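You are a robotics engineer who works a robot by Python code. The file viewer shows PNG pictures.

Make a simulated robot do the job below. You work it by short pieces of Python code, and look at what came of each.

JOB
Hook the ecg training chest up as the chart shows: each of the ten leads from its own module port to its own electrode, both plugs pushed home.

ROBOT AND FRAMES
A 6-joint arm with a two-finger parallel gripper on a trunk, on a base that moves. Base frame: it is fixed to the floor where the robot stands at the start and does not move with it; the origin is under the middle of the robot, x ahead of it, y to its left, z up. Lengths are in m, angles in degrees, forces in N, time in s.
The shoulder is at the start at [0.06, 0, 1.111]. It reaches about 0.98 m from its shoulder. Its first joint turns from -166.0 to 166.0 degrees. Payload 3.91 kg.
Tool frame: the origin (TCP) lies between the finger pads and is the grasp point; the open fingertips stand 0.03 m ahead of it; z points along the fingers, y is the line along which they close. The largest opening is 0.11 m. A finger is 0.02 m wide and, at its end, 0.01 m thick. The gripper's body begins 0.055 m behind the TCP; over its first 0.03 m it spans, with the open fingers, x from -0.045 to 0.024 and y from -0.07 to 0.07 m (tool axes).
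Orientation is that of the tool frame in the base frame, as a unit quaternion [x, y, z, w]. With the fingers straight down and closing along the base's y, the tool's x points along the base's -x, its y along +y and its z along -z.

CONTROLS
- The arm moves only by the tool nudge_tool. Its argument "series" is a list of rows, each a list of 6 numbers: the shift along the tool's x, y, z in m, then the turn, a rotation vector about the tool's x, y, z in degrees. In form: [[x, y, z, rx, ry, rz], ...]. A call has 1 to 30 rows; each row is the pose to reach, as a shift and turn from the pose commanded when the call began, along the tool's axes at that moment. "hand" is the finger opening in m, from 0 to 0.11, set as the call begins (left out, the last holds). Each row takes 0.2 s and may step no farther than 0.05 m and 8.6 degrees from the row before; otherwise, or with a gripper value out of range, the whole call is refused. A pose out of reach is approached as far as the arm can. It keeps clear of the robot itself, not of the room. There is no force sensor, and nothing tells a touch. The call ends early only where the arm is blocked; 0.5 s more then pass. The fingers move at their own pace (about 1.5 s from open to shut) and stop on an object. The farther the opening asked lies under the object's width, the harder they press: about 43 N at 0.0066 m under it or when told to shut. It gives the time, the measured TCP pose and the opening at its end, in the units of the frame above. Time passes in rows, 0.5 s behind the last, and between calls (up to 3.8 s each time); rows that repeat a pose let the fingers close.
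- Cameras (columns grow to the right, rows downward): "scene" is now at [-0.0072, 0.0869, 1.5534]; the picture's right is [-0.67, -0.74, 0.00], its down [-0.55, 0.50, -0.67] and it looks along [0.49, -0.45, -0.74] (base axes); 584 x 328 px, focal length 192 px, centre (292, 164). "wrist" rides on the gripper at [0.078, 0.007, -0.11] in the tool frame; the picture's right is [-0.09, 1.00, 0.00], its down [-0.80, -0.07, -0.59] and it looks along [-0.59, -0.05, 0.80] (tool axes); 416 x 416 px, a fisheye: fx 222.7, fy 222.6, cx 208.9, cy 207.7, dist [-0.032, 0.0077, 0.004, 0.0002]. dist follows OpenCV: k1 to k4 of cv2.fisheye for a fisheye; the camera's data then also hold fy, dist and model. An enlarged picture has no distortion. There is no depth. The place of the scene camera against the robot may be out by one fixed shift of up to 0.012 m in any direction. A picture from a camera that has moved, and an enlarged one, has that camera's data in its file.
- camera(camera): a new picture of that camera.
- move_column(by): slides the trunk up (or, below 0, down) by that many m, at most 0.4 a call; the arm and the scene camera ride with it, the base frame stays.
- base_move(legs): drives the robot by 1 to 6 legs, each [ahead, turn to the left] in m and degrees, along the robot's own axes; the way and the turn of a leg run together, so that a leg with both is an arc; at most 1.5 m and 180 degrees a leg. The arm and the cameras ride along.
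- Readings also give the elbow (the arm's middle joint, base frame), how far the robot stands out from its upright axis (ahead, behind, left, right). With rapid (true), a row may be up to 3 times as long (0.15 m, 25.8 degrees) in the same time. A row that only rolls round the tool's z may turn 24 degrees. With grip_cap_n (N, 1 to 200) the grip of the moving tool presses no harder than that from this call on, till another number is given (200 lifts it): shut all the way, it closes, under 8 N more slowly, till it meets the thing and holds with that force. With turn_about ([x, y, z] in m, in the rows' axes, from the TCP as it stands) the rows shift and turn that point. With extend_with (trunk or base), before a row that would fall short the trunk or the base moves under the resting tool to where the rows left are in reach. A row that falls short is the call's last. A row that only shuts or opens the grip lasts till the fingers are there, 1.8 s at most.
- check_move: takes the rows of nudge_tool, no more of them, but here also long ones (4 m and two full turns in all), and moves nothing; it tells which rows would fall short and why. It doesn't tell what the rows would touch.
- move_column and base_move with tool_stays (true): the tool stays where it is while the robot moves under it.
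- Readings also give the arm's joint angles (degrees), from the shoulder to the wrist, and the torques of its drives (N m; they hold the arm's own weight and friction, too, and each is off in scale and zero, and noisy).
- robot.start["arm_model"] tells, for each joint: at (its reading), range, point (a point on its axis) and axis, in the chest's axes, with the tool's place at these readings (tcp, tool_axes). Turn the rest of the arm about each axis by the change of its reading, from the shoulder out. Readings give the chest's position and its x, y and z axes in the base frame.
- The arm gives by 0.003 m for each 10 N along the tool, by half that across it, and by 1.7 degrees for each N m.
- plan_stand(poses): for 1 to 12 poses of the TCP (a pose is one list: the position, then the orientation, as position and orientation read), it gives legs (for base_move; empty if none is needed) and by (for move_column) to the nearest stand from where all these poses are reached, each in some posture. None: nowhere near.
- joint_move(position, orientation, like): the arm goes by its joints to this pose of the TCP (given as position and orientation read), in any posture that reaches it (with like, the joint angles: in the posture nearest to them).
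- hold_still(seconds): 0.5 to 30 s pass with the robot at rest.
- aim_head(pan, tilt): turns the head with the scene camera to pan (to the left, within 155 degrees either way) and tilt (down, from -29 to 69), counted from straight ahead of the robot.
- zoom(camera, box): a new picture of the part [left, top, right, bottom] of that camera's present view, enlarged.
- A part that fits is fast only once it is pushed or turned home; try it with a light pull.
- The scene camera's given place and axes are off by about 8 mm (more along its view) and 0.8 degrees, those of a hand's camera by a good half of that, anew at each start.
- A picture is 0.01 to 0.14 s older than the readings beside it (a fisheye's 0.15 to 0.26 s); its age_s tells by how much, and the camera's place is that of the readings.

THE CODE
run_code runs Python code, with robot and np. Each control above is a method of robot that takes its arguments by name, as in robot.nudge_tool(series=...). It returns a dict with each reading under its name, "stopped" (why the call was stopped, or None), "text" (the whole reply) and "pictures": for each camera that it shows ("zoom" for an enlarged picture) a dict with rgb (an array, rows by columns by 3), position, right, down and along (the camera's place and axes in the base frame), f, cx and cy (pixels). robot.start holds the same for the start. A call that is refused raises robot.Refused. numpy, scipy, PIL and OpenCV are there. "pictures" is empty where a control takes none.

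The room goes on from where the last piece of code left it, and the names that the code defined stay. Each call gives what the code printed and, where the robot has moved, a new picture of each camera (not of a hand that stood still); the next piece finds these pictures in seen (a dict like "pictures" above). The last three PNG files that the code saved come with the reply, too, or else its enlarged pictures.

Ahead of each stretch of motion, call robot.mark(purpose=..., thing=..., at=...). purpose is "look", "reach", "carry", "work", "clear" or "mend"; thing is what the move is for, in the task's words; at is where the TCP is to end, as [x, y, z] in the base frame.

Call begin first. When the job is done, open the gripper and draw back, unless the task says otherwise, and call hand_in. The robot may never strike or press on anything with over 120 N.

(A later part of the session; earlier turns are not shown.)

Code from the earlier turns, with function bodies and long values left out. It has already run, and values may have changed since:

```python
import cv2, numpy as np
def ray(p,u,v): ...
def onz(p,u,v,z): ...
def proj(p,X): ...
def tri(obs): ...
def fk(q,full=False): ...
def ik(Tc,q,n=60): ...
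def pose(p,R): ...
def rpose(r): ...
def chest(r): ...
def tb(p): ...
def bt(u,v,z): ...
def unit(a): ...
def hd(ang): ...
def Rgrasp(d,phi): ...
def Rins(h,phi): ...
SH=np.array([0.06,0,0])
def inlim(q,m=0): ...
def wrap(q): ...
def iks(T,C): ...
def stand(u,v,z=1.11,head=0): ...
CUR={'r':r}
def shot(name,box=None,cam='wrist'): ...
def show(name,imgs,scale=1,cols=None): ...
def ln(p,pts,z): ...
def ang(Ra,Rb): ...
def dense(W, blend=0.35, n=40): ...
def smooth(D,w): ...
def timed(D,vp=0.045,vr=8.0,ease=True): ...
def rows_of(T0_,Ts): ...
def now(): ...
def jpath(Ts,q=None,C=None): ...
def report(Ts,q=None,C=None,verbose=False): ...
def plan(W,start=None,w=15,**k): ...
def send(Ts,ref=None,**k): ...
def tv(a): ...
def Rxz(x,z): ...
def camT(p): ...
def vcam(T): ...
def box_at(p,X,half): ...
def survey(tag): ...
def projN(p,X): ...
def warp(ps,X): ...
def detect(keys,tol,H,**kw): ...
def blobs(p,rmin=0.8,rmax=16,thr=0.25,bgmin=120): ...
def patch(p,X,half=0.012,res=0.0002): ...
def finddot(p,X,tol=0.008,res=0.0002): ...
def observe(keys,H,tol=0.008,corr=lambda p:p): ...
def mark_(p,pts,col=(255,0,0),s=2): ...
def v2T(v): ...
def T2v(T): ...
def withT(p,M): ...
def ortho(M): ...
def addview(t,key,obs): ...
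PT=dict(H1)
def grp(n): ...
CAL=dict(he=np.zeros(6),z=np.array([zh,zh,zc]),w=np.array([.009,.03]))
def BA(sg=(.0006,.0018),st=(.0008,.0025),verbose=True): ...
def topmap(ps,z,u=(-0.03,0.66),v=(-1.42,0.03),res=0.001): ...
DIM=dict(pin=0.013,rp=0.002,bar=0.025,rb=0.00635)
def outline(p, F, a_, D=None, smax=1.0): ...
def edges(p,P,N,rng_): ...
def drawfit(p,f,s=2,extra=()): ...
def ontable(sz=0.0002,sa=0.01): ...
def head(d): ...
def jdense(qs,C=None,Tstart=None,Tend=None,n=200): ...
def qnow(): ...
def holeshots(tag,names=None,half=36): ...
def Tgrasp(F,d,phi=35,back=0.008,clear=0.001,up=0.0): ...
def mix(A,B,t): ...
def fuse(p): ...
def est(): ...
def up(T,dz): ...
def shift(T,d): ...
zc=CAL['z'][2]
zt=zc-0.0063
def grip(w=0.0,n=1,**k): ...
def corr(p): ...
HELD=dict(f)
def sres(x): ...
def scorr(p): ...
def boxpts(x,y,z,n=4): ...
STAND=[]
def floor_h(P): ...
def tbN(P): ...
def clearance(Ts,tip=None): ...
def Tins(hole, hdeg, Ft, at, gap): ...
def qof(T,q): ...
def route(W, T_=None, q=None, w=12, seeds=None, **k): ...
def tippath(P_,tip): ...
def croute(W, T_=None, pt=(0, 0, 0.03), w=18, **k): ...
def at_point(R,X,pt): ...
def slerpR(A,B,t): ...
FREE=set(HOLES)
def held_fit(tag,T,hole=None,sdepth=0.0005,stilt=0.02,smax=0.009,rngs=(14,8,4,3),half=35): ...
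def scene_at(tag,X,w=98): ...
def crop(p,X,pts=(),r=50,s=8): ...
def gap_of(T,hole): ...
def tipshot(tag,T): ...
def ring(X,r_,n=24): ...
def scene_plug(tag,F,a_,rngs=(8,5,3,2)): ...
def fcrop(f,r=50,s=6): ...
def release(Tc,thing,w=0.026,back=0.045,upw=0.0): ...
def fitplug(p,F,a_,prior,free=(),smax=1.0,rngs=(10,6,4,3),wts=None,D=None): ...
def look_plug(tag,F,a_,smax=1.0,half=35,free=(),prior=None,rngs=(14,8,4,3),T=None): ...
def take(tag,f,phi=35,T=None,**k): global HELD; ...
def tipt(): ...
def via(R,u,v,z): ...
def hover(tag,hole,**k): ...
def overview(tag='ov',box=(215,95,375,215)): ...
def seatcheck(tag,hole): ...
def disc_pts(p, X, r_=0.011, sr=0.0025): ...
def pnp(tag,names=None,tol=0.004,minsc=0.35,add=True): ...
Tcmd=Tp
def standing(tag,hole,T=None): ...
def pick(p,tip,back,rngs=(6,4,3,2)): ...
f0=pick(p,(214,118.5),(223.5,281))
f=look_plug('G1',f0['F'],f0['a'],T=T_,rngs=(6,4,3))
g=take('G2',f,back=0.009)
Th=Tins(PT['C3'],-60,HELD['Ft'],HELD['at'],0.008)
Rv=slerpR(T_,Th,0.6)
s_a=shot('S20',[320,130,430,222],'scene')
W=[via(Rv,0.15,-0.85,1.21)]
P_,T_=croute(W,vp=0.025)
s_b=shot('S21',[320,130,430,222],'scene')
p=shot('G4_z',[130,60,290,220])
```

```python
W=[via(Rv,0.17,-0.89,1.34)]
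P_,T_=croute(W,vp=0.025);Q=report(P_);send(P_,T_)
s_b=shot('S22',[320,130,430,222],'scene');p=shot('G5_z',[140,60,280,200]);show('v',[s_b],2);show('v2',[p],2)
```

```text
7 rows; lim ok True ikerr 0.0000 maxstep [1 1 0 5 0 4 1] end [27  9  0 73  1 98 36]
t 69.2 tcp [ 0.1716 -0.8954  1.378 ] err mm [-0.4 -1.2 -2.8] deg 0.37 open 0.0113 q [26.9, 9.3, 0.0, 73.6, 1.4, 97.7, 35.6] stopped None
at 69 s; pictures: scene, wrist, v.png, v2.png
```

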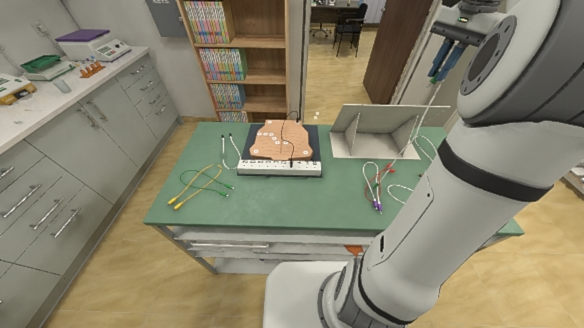

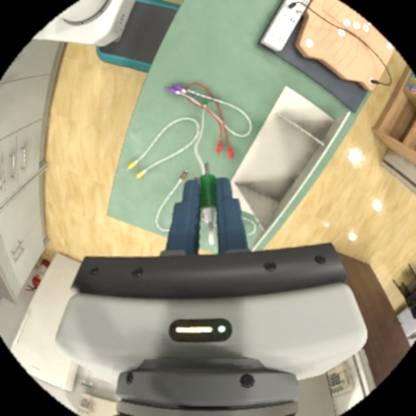

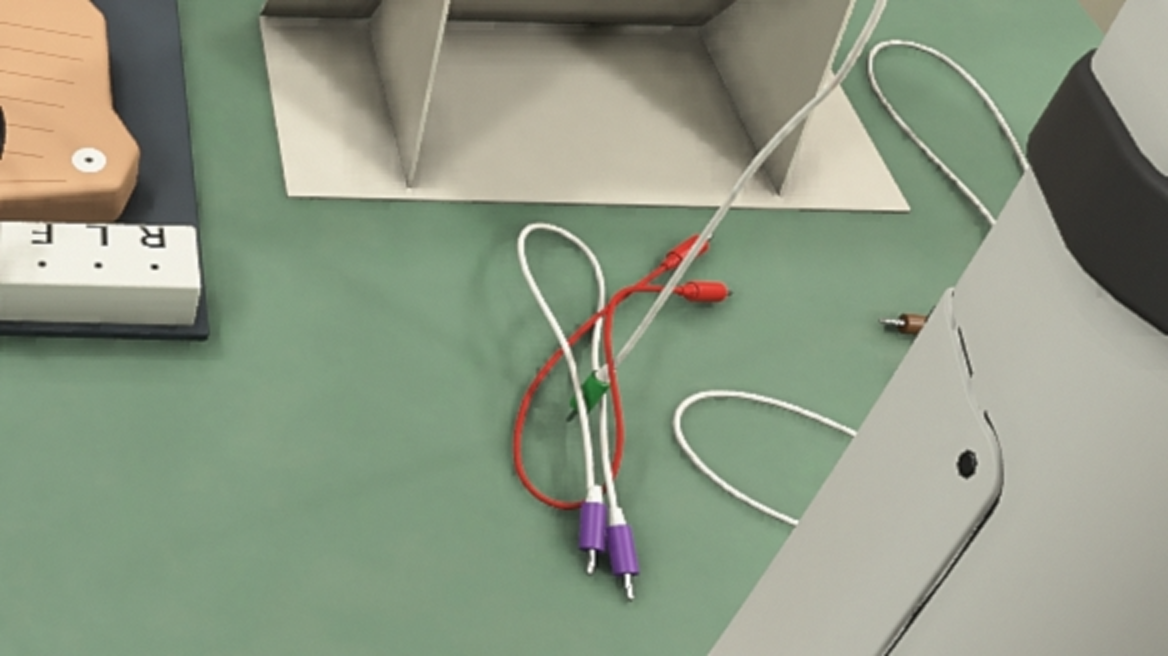

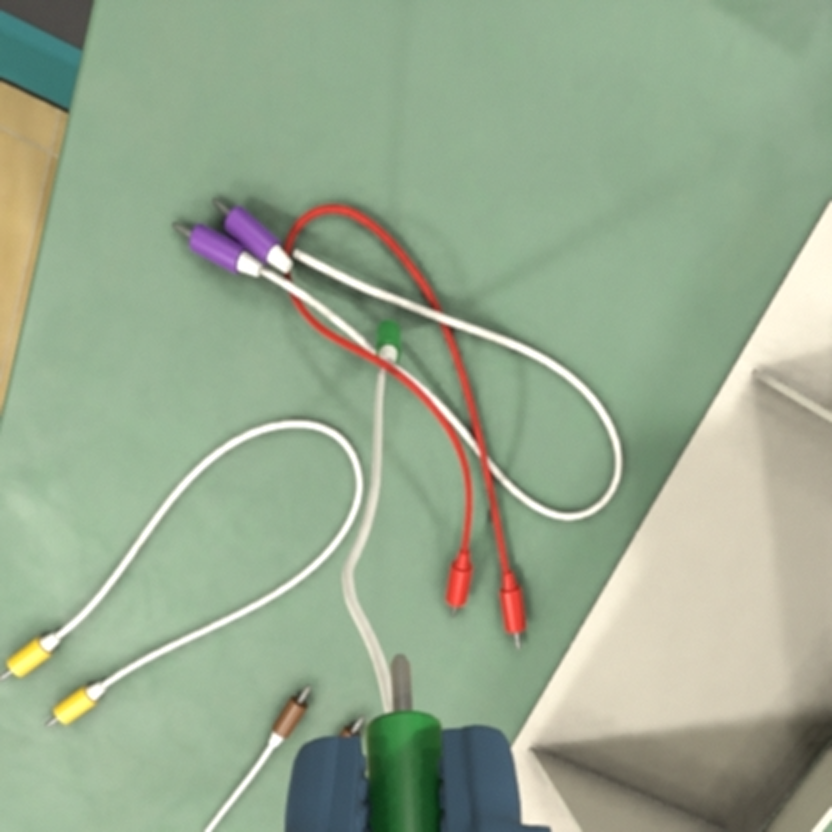

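```python
W=[via(Rv,0.17,-0.885,1.385)]
P_,T_=croute(W,vp=0.025);Q=report(P_);send(P_,T_)
s_b=shot('S23',[320,130,430,222],'scene');p=shot('G6_z',[160,70,260,170]);show('v',[s_b],2);show('v2',[p],2)
```

```text
2 rows; lim ok True ikerr 0.0000 maxstep [0 1 0 5 0 4 0] end [ 26  11   0  63   1 106  37]
t 71.0 tcp [ 0.1726 -0.8894  1.4245] err mm [ 0.6 -0.2 -1.3] deg 0.38 open 0.0113 q [26.2, 11.4, 0.0, 63.1, 1.4, 106.0, 37.0] stopped None
at 71 s; pictures: scene, wrist, v.png, v2.png
```

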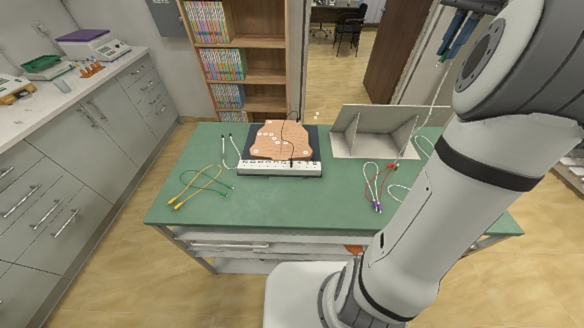

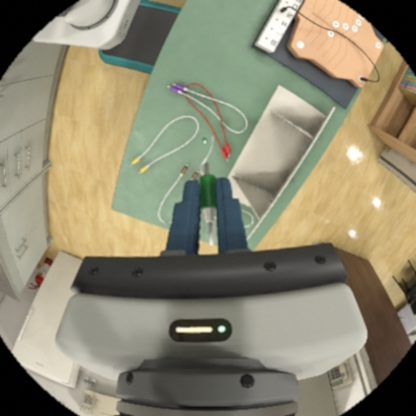

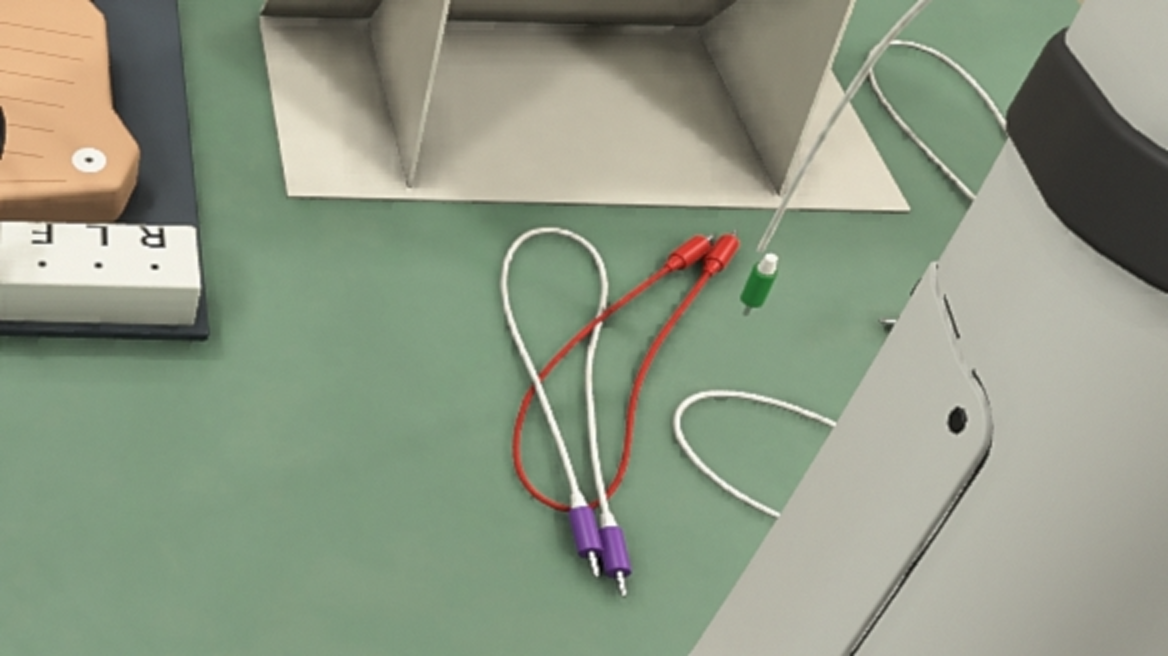

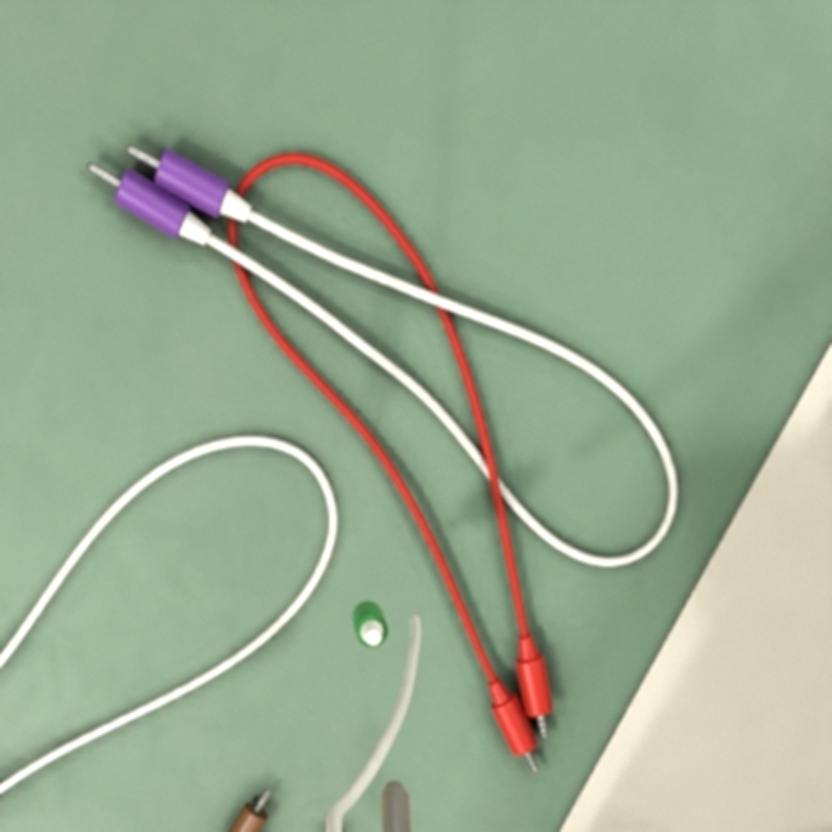

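```python
Th=Tins(PT['C3'],-60,HELD['Ft'],HELD['at'],0.008)
W=[via(Rv,0.075,-0.70,1.365),via(slerpR(Rv,Th,0.5),0.15,-0.565,1.18),via(Th,0.225,-0.455,1.01),up(Th,0.02),Th]
P_,T_=croute(W,w=25,vp=0.035);Q=report(P_);print(clearance(P_,tipt()));assert all(inlim(q,2) for q in Q)
robot.mark(purpose='carry',thing='white lead with green plugs (C3), plug to module port C3',at=Th[:3,3].tolist())
send(P_,T_)
g=hover('G7','C3');overview(box=(225,110,405,240));
```

```text
23 rows; lim ok True ikerr 0.0000 maxstep [6 5 0 6 3 5 5] end [-41  39   0  97 -41  59 129]
{'body': (89, 22), 'shell': (112, 22), 'cam': (129, 22), 'wrist': (140, 22), 'tip': (8, 22)}
t 80.2 tcp [ 0.2293 -0.4212  0.9856] err mm [-0.8  1.4  1.1] deg 0.38 open 0.0111 q [-40.9, 39.3, 0.0, 97.3, -41.3, 58.9, 129.1] stopped None
G7 pnp {'R': 0.5, 'L': 0.2, 'C2': 0.3, 'C3': 0.2, 'C4': 0.4, 'C5': 0.5, 'C6': 0.3, 'eL': 0.2, 'e1': 0.1, 'e2': 0.1, 'e3': 0.3} discs {'eL': 36} med 0.55 shift [1.4 0.5 1.4] [ 0.11 -0.11  0.02]
G7 in tool [ 3.8695 -0.3063 40.9495] [ 0.5738 -0.0046  0.819 ] was [ 3.8711 -0.221  40.8584] rms 0.63 {'p': -0.73, 'f': 0.04, 'b': 0.35, 't': -0.24}
   tip - hole mm (u,v,z) [0.59 1.43 7.32] lean deg (u,v) [ 0.3 -0.1]
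at 80 s; pictures: scene, wrist, v.png, v2.png
```

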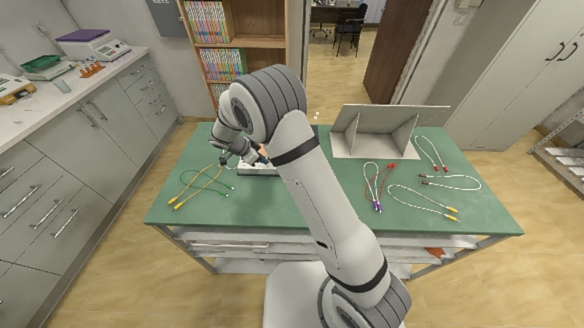

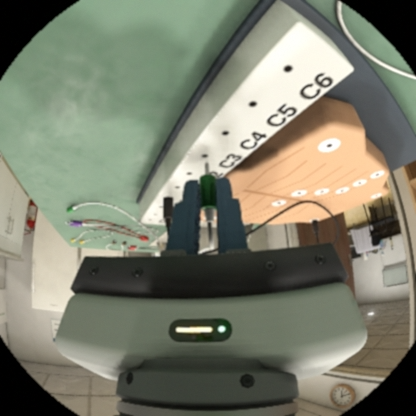

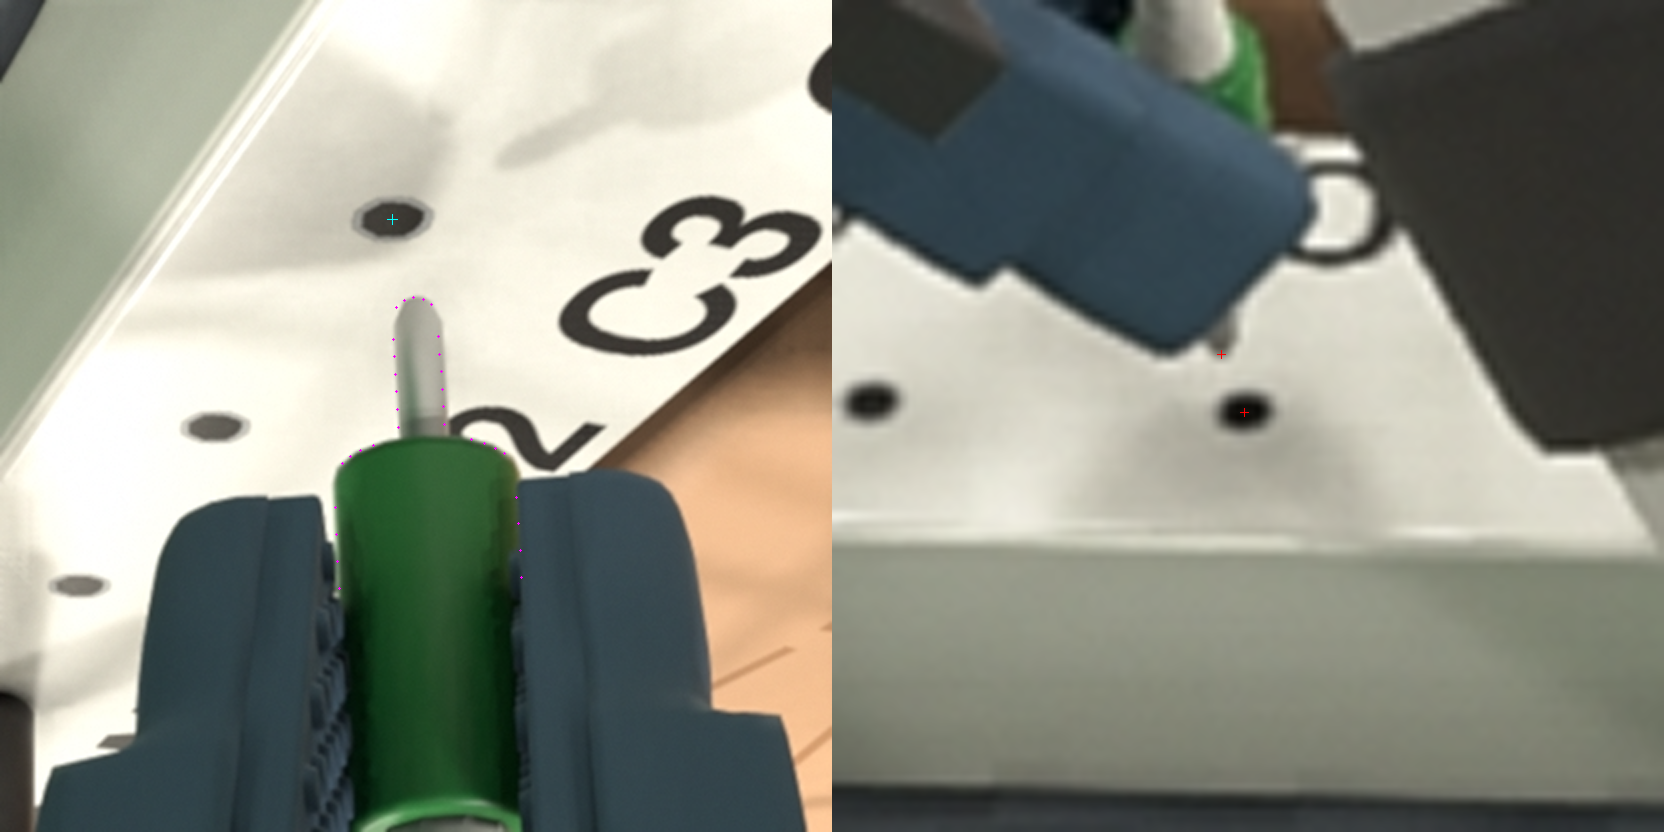

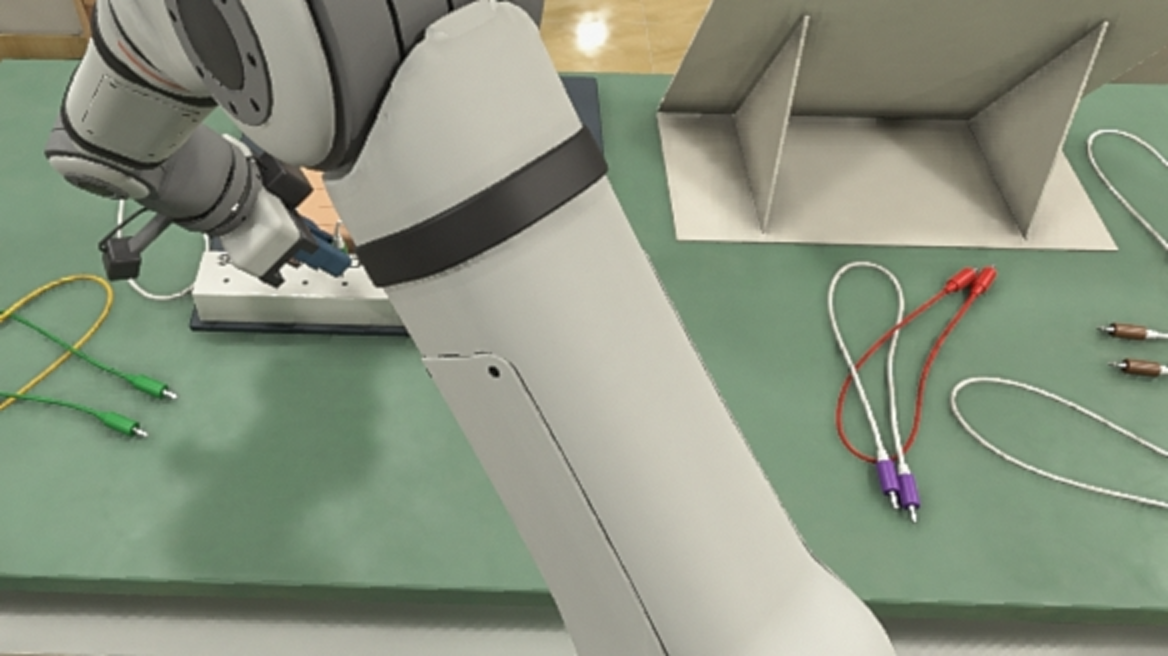

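```python
def insert(tag,hole,g,thing,bias=(0,0),extra=0.0):
    global Tcmd
    HELD.update(Ft=g['Ft'],at=unit(g['at']*[1,0.3,1]));T0_=g['T'];X=PT[hole]+tv([bias[0],bias[1],0])
    tip=(T0_@np.r_[tipt(),1])[:3];tip=(tip+g['tip'])/2
    T1=shift(T0_,X-tip);gap=tip[2]-X[2]
    robot.mark(purpose='work',thing=thing,at=up(T1,-DIM['pin'])[:3,3].tolist())
    Tcmd=up(T1,-0.007)
    send([up(T1,max(0.6*gap,0.002)),up(T1,0.002),up(T1,-0.001),up(T1,-0.004),Tcmd],T0_)
    FREE.discard(hole);T,p0=seatcheck(tag+'a',hole);gp=gap_of(T,hole)
    if gp[2]>12.3 or np.hypot(*gp[:2])>2.0:
        print('NOT IN');show('v',[mark_(p0,[PT[hole]])]);return None
    return press(tag,hole,extra)
def press(tag,hole,extra=0.0,first=True):
    global Tcmd
    c=chest(CUR['r']);r_=np.linalg.norm((PT[hole]-(c@np.r_[SH,1])[:3])[:2]);over=0.0090+(r_-0.52)*0.025+extra
    Tn=up(Tcmd,-(DIM['pin']-0.007+over));n=int(np.ceil((DIM['pin']-0.007+over)/0.0045))
    send([mix(Tcmd,Tn,t) for t in np.linspace(0,1,n+1)[1:]]+[Tn],Tcmd);Tcmd=Tn
    T,p1=seatcheck(tag+'b',hole)
    if gap_of(T,hole)[2]>1.2:
        print('NOT HOME');show('v',[mark_(p1,ring(PT[hole],DIM['rb'],12))]);return None
    return pull(tag,hole,T,p1)
def pull(tag,hole,T,p1):
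    global Tcmd
    Tp=Tcmd.copy();Tp[2,3]=T[2,3]+0.002
    send([mix(Tcmd,Tp,0.55),Tp],Tcmd);Tcmd=Tp
    T,p2=seatcheck(tag+'c',hole);show('v',[crop(p,PT[hole],ring(PT[hole],DIM['rb'],12),100,3) for p in(p1,p2)])
    if hole not in STAND:STAND.append(hole)
    return T
T_=insert('G8','C3',g,'white lead with green plugs (C3), push plug home in port C3')
```

```text
t 81.7 tcp [ 0.2284 -0.4245  0.9707] err mm [-1.7 -2.2  1.2] deg 0.37 open 0.0111 q [-40.7, 40.1, 0.0, 98.3, -42.1, 57.1, 130.5] stopped None
G8a pnp {'C4': 0.3, 'C5': 0.1, 'C6': 0.5, 'eL': 0.3} discs {'eL': 36, 'e2': 36} med 0.41 shift [-0.9  0.8 -2.4] [-0.07 -0.18  0.17]
   short of cmd mm [-0.3 -1.   3.2] front - hole [-0.13 -0.7  10.06] tq [3.61, -18.52, 0.16, -3.36, -0.27, 1.32, -0.15]
t 82.7 tcp [ 0.2284 -0.4226  0.9627] err mm [-1.6 -0.3 10. ] deg 1.13 open 0.0111 q [-41.1, 41.6, 0.0, 97.9, -43.5, 57.1, 132.3] stopped None
G8b pnp {'C4': 0.3, 'C5': 0.3, 'C6': 0.2, 'eL': 0.1, 'e6': 0.5} discs {'eL': 36, 'e2': 36} med 0.30 shift [0.3 0.7 0.8] [0.05 0.31 0.05]
   short of cmd mm [-0.5 -0.4  9.3] front - hole [-0.01 -0.48 -0.37] tq [0.59, -8.57, 0.05, 0.81, 2.16, -1.48, -0.1]
t 83.4 tcp [ 0.2295 -0.424   0.9635] err mm [-0.6 -1.7 -0.5] deg 0.65 open 0.0111 q [-40.7, 40.9, 0.0, 98.4, -42.5, 56.3, 131.2] stopped None
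G8c pnp {'R': 0.3, 'L': 0.1, 'C4': 0.8, 'C5': 0.7, 'C6': 0.8, 'eL': 0.3, 'eF': 0.4, 'e1': 0.2, 'e2': 0.1, 'e3': 0.3, 'e4': 0.4, 'e5': 0.4, 'e6': 0.5} discs {'eL': 36, 'e2': 36} med 0.41 shift [1.9 1.5 0.5] [ 0.09 -0.53  0.13]
   short of cmd mm [-0.4 -0.3 -2.1] front - hole [-0.15 -0.28 -0.61] tq [3.93, -20.97, 0.25, -3.31, -0.51, 2.25, -0.16]
at 83 s; pictures: scene, wrist, v.png
```

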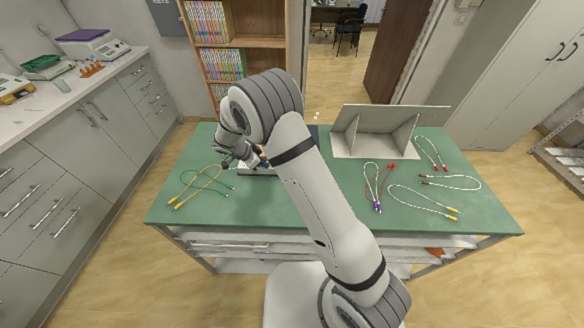

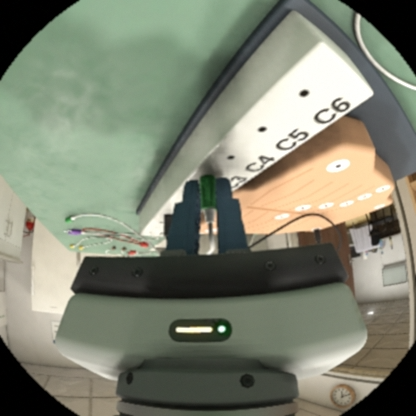

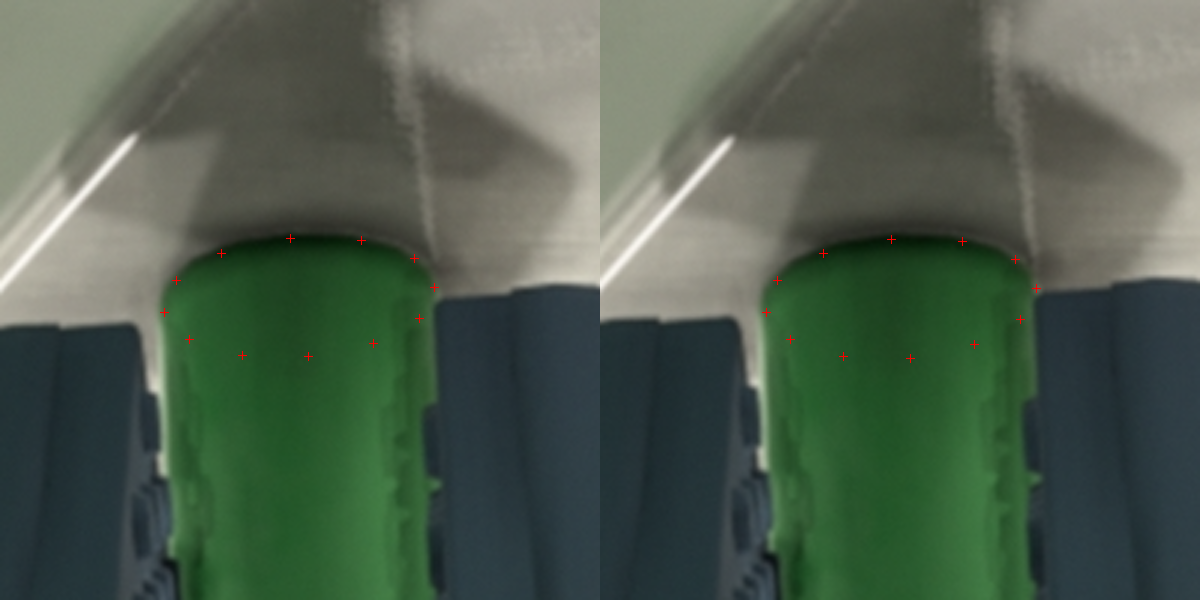

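```python
Tr=release(Tcmd,'white lead with green plugs (C3), plug in port C3')
f=standing('G9','C3')
sp=scene_at('S24',bt(0.1,-0.89,zc));show('v',[drawfit(f['p'],f)]);show('v2',[sp],2)
```

```text
t 84.8 tcp [ 0.2154 -0.4051  1.0015] err mm [-1.4 -5.1  0.7] deg 0.42 open 0.0265 q [-43.1, 37.9, 0.0, 96.8, -39.6, 61.3, 129.3] stopped None
G9 pnp {'C2': 0.2, 'C4': 0.4, 'C5': 0.1, 'C6': 0.2, 'eL': 0.1} discs {'eL': 36} med 0.61 shift [0.6 0.4 3.3] [0.02 0.02 0.12]
C3 front mm [-0.18  0.1  -0.11] rear z 25.94 lean [ 0.2 -0.3]
at 85 s; pictures: scene, wrist, v.png, v2.png
```

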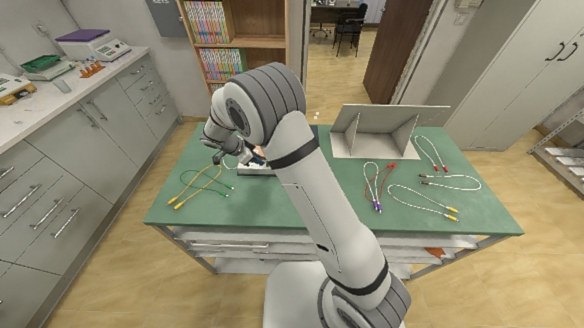

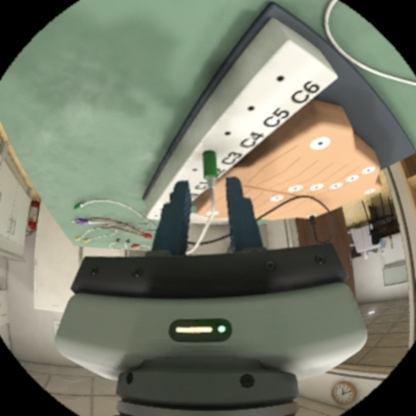

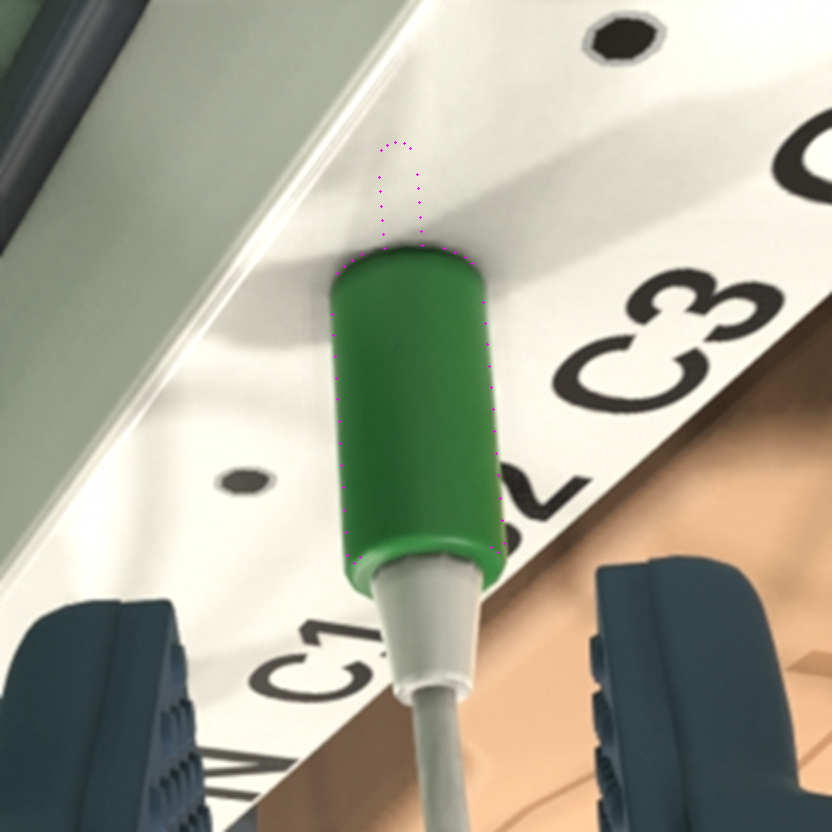

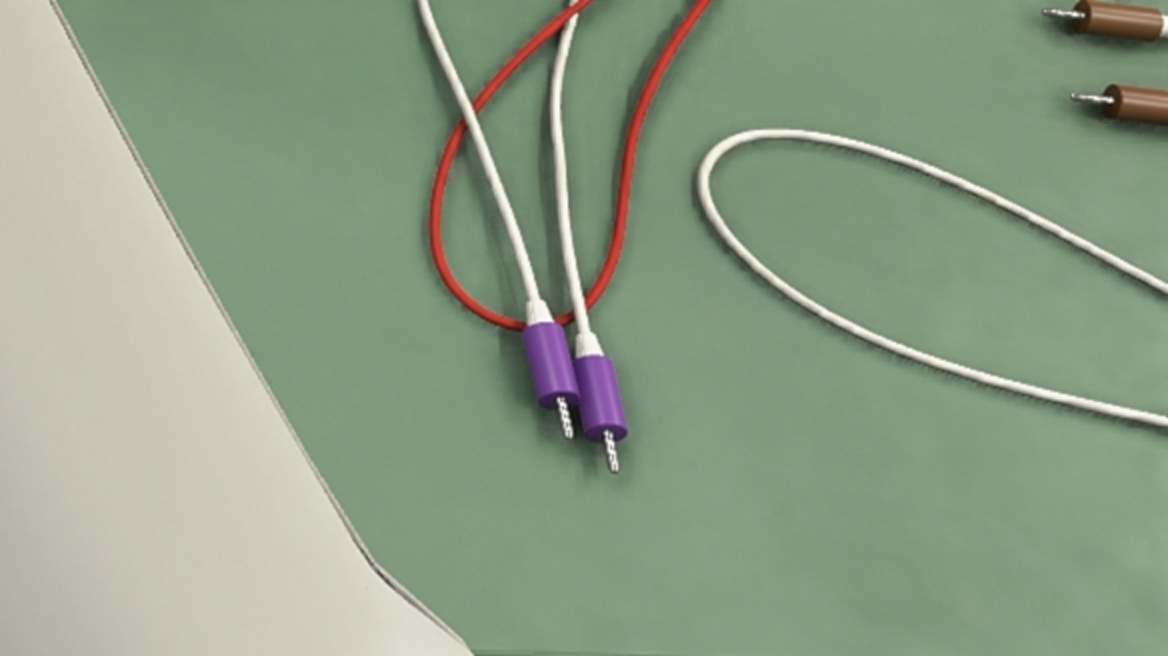

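```python
f1=pick(sp,(570/2,438/2),(540/2,325/2));f2=pick(sp,(615/2,472/2),(591/2,358/2));print(tb(f1['F']),head(f1['a']),tb(f2['F']),head(f2['a']))
for uv in [(565,230),(560,200),(515,235),(500,195),(622,215),(705,200)]:print(uv,tb(onz(sp,uv[0]/2,uv[1]/2,zt+0.003)))
Xp=onz(sp,561/2,205/2,zt+0.003)
def Tcorner(K,d,phi=35,clear=0.001):
    R=Rgrasp(unit([d[0],d[1],0]),phi);K=np.array([K[0],K[1],zt+clear]);return pose(K+0.0095*R[:,0]-0.029*R[:,2],R)
Tq=Tcorner(Xp,hd(-178),45);T_=est()
W=[at_point(slerpR(T_,Tq,0.12),bt(0.17,-0.44,1.04),[0,0,.03]),at_point(slerpR(T_,Tq,0.85),bt(0.135,-0.84,1.0),[0,0,.03]),up(Tq,0.03)]
P_,T_=croute(W,T_,w=25);Q=report(P_);print(clearance(P_,[0,0,.03]))
```

```text
[ 0.0713 -0.8746  0.8856] 176.46759158040334 [ 0.0597 -0.8864  0.8856] 173.92108568644483
(565, 230) [ 0.1399 -0.8964  0.8823]
(560, 200) [ 0.1523 -0.8981  0.8823]
(515, 235) [ 0.1375 -0.8785  0.8823]
(500, 195) [ 0.154  -0.8776  0.8823]
(622, 215) [ 0.1464 -0.9181  0.8823]
(705, 200) [ 0.1532 -0.9492  0.8823]
15 rows; lim ok True ikerr 0.0000 maxstep [ 7  7  0  5  6  5 15] end [ 20  49   0  92 -15  83 -13]
{'body': (65, 14), 'shell': (99, 14), 'cam': (166, 0), 'wrist': (54, 14), 'tip': (37, 14)}
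at 85 s; pictures: none, as the robot has not moved
```

```python
robot.mark(purpose='reach',thing='white lead with purple plugs (C6), part its two plugs',at=Tq[:3,3].tolist())
send(P_,T_,hand=0.010)
T_=pnp('P1',add=False);p=withT(shot('P1_z',[150,100,270,220]),T_@CAL['H']);show('v',[mark_(p,[Xp,f1['F'],f2['F']])]);overview(box=(225,110,405,240));
```

```text
t 88.3 tcp [ 0.1619 -0.8955  0.9368] err mm [-2.1  1.9 -0.7] deg 0.35 open 0.0104 q [20.3, 48.7, 0.0, 92.4, -14.8, 82.3, -12.7] stopped None
P1 pnp {} discs {} med 0.00 shift [0. 0. 0.] [0. 0. 0.]
at 88 s; pictures: scene, wrist, v.png, v2.png
```

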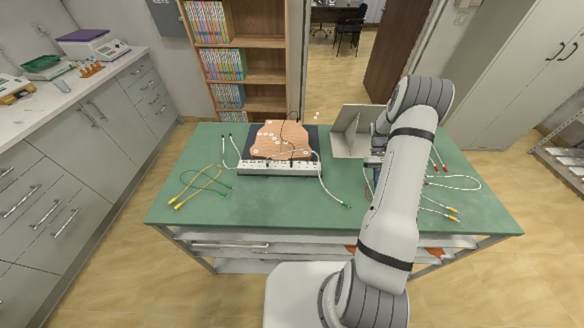

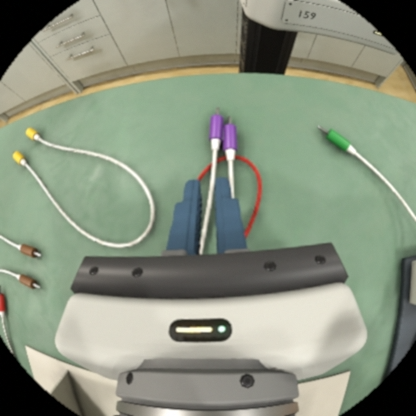

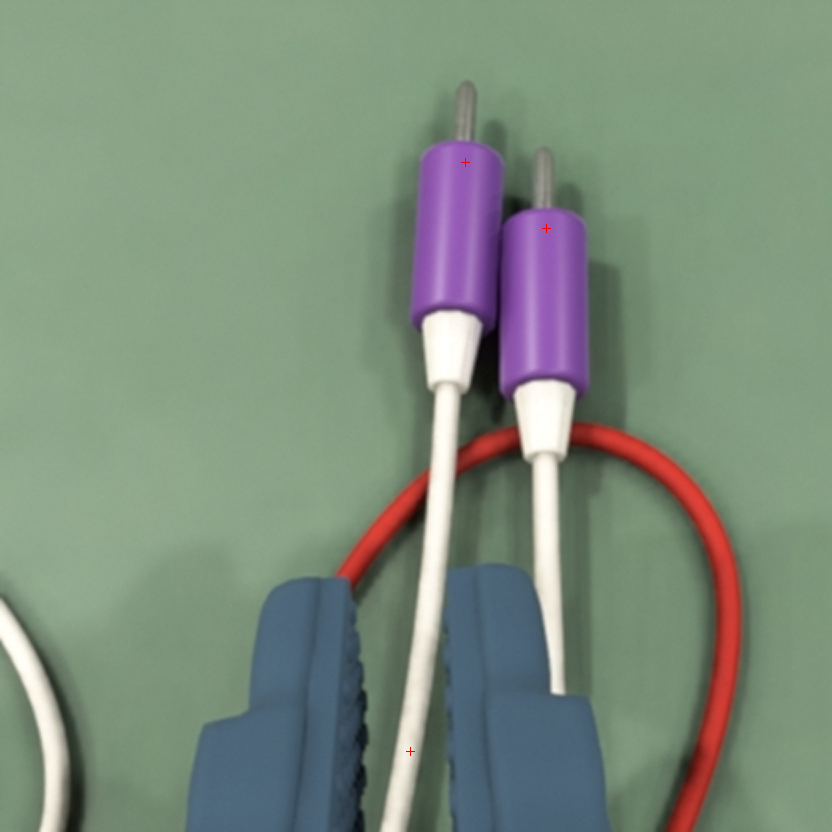

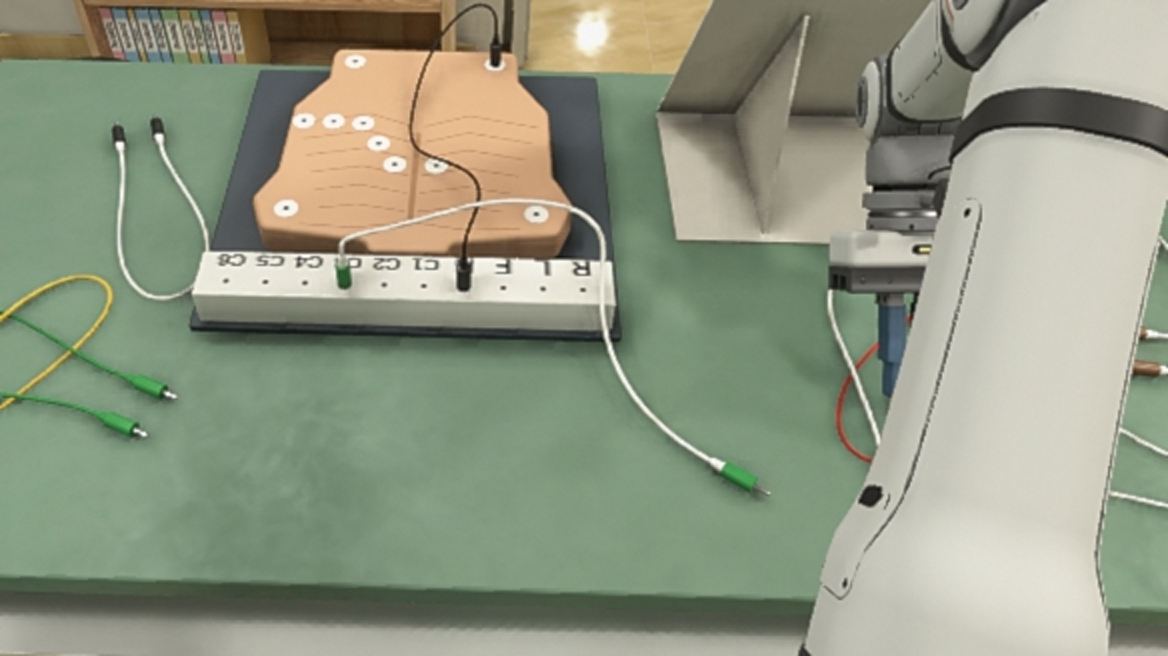

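```python
f1=pick(p,(543/2,148/2),(545/2,392/2));f2=pick(p,(467/2,81/2),(453/2,322/2));print(tb(f1['F']),head(f1['a']),tb(f2['F']),head(f2['a']))
Xp=onz(p,417/2,680/2,zt+0.003);print(tb(Xp),tb(onz(p,556/2,680/2,zt+0.003)))
Tq=Tcorner(Xp+tv([0,-0.001,0]),hd(180),45,clear=0.0012);Tq2=shift(Tq,tv([0,-0.035,0]))
Tg=Tgrasp(f1['F'],f1['a'],back=0.009)
robot.mark(purpose='work',thing='white lead with purple plugs (C6), part its two plugs',at=Tq2[:3,3].tolist())
send([mix(T_,up(Tq,0.012),0.6),up(Tq,0.010),up(Tq,0.003),Tq,mix(Tq,Tq2,0.2),mix(Tq,Tq2,0.5),mix(Tq,Tq2,0.8),Tq2,up(Tq2,0.008),up(Tq2,0.022)],T_)
robot.mark(purpose='reach',thing='white lead with purple plugs (C6), first plug',at=Tg[:3,3].tolist())
P_,T_=croute([up(Tg,0.022)],vp=0.03,vr=5);print(clearance(P_,[0,0,.03]));send(P_,T_,hand=0.024)
T_=pnp('P2',add=False);p=withT(shot('P2_z',[140,130,280,270]),T_@CAL['H']);show('v',[mark_(p,[f1['F']])])
```

```text
[ 0.0716 -0.8749  0.8856] 177.288503694355 [ 0.0599 -0.8873  0.8856] 177.95553585310782
[ 0.1396 -0.8966  0.8823] [ 0.1404 -0.8763  0.8823]
t 90.7 tcp [ 0.1539 -0.9344  0.9312] err mm [ 0.6 -1.8  1.5] deg 0.36 open 0.0104 q [24.6, 50.0, 0.0, 90.8, -16.1, 81.9, -14.8] stopped None
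{'body': (42, 2), 'shell': (73, 2), 'cam': (168, 2), 'wrist': (80, 2), 'tip': (30, 0)}
t 91.7 tcp [ 0.1079 -0.8753  0.9278] err mm [0.9 1.3 1.1] deg 0.44 open 0.0242 q [20.4, 49.6, 0.0, 99.2, -13.7, 85.5, -8.4] stopped None
P2 pnp {} discs {} med 0.00 shift [0. 0. 0.] [0. 0. 0.]
at 92 s; pictures: scene, wrist, v.png
```

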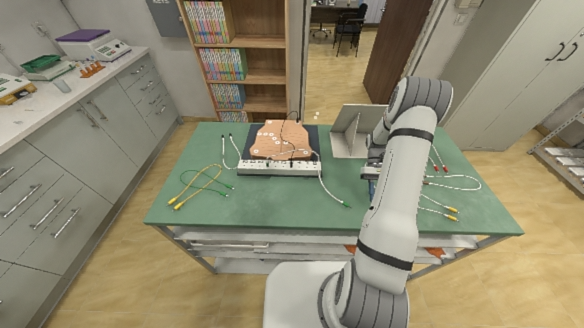

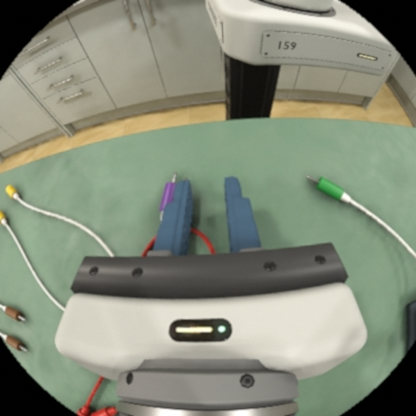

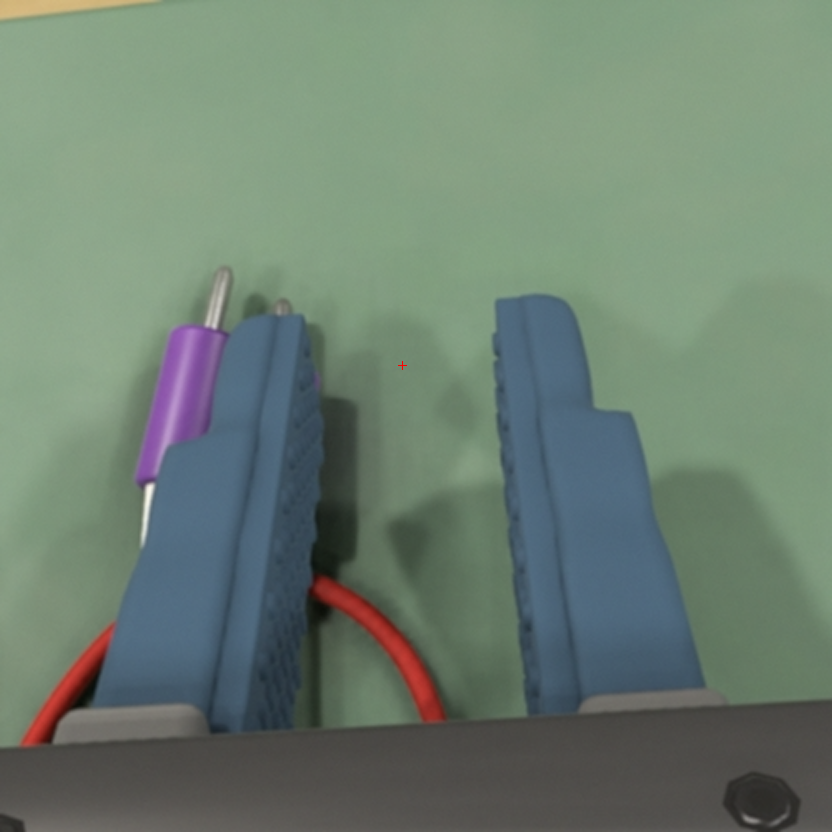

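```python
A_=onz(p,283/2,300/2,zc);print(tb(A_));F1=A_-0.0139*hd(178)
Tg=Tgrasp(F1,hd(178),back=0.009);robot.mark(purpose='reach',thing='white lead with purple plugs (C6), first plug',at=Tg[:3,3].tolist())
send(plan([up(Tg,0.02)],T_,vp=0.012),T_)
T_=pnp('P3',add=False);p=withT(shot('P3_z',[160,160,260,260]),T_@CAL['H']);show('v',[mark_(p,[F1])])
```

```text
[ 0.0574 -0.8936  0.8856]
t 92.6 tcp [ 0.1064 -0.8954  0.9241] err mm [-0.2 -0.1 -0.6] deg 0.54 open 0.0242 q [22.7, 50.3, 0.0, 98.0, -15.3, 85.2, -9.7] stopped None
P3 pnp {} discs {} med 0.00 shift [0. 0. 0.] [0. 0. 0.]
at 93 s; pictures: scene, wrist, v.png
```

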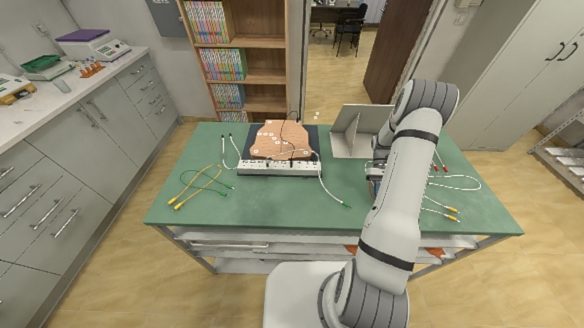

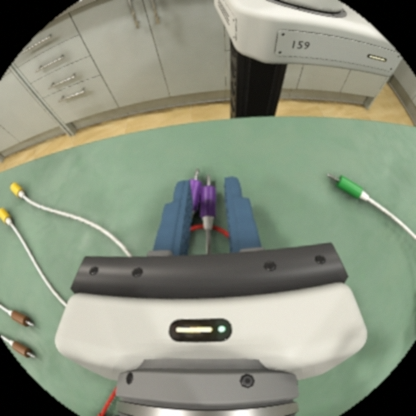

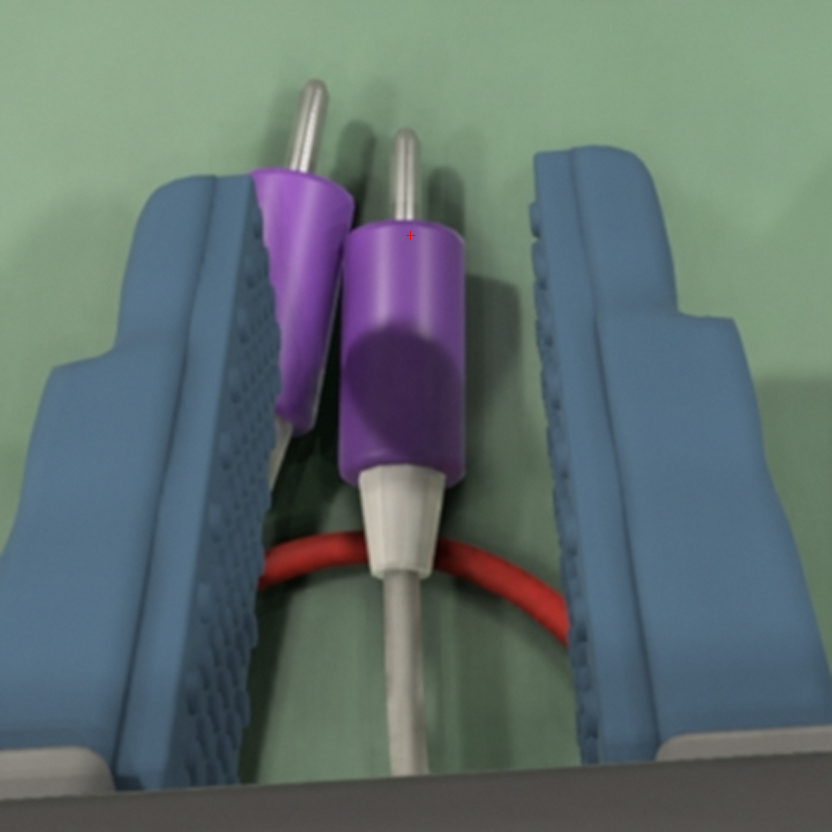

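```python
f1=pick(p,(406/2,130/2),(402/2,480/2));print(tb(f1['F']),head(f1['a']))
Xc=onz(p,404/2,700/2,zt+0.006);print(tb(Xc),'red',tb(onz(p,340/2,548/2,zt+0.002)),tb(onz(p,470/2,562/2,zt+0.002)))
Tq=Tcorner(Xc+tv([0.002,0.0015,0]),f1['a'],35,clear=0.0015)
robot.mark(purpose='mend',thing='white lead with purple plugs (C6), part its two plugs',at=shift(Tq,tv([0,0.035,0]))[:3,3].tolist())
send([mix(T_,up(Tq,0.016),0.6),up(Tq,0.016),up(Tq,0.012)],T_,hand=0.010)
T_=est();p=withT(shot('P4_z',[160,130,260,230]),T_@CAL['H']);show('v',[mark_(p,[Xc,f1['F']])])
```

```text
[ 0.072  -0.8948  0.8856] 174.42365251738403
[ 0.1207 -0.8994  0.8853] red [ 0.1036 -0.9048  0.8813] [ 0.1066 -0.8915  0.8813]
t 93.7 tcp [ 0.1387 -0.9016  0.9164] err mm [-2.2 -2.  -0.8] deg 0.14 open 0.0102 q [22.8, 54.6, 0.0, 89.6, -12.9, 89.8, -9.0] stopped None
at 94 s; pictures: scene, wrist, v.png
```

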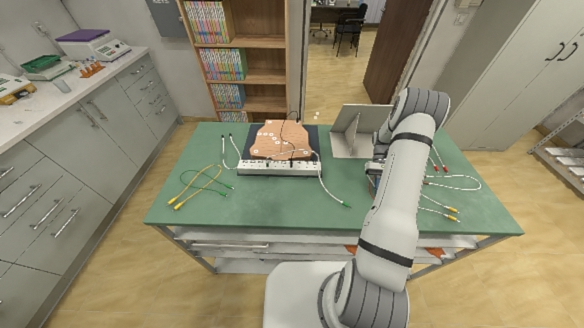

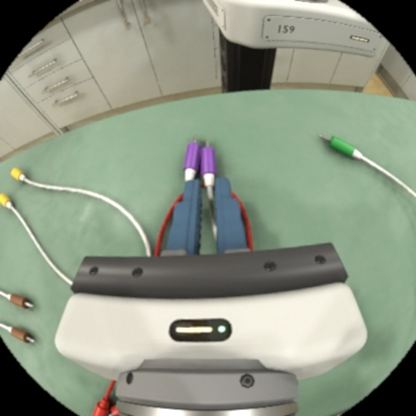

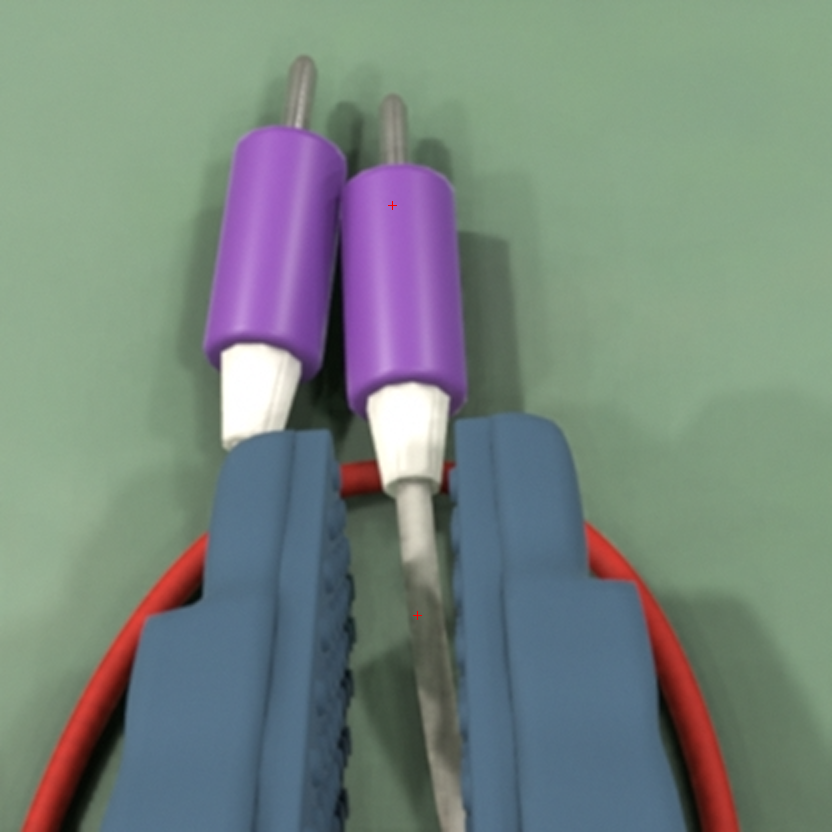

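```python
f1=pick(p,(392/2,95/2),(408/2,408/2));Xc=onz(p,426/2,630/2,zt+0.006);print(tb(f1['F']),head(f1['a']),tb(Xc))
Tq=Tcorner(Xc+tv([0.002,0.0005,0]),f1['a'],35,clear=0.0015)
send(plan([Tq],T_,vp=0.007),T_);grip(0.0,grip_cap_n=12)
Tq2=shift(Tq,tv([-0.004,0.036,0]))
send([up(Tq,0.005),up(mix(Tq,Tq2,0.25),0.009),up(mix(Tq,Tq2,0.6),0.009),up(mix(Tq,Tq2,0.9),0.006),up(Tq2,0.001)],Tq)
Fe=f1['F']+tv([-0.004,0.036,0]);Tg=Tgrasp(Fe,f1['a'],back=0.009)
robot.mark(purpose='reach',thing='white lead with purple plugs (C6), first plug',at=Tg[:3,3].tolist())
Ta=up(Tq2,0.001);send([Ta,up(mix(Ta,Tg,0.2),0.008),up(mix(Ta,Tg,0.7),0.015),up(Tg,0.016)],Ta,hand=0.026,grip_cap_n=200)
T_=pnp('P5',add=False);p=withT(shot('P5_z',[150,140,270,260]),T_@CAL['H']);show('v',[mark_(p,[Fe])])
```

```text
[ 0.071  -0.894   0.8856] 173.98656477496064 [ 0.1224 -0.8987  0.8853]
t 94.4 tcp [ 0.1434 -0.899   0.9047] err mm [ 0.8  1.1 -0.5] deg 0.52 open 0.0102 q [22.5, 56.1, 0.0, 88.5, -12.7, 89.5, -8.8] stopped None
t 95.2 open 0.0022 tcp [ 0.143  -0.8994  0.9047] None
t 96.8 tcp [ 0.1379 -0.8623  0.9081] err mm [-0.6  1.8  1.9] deg 0.31 open 0.003 q [19.3, 54.3, 0.0, 92.3, -9.9, 87.9, -6.7] stopped None
t 98.4 tcp [ 0.1013 -0.8608  0.9223] err mm [-0.9  1.   1.6] deg 0.31 open 0.0258 q [20.3, 49.5, 0.0, 100.7, -10.8, 84.3, -6.6] stopped None
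P5 pnp {} discs {} med 0.00 shift [0. 0. 0.] [0. 0. 0.]
at 98 s; pictures: scene, wrist, v.png
```

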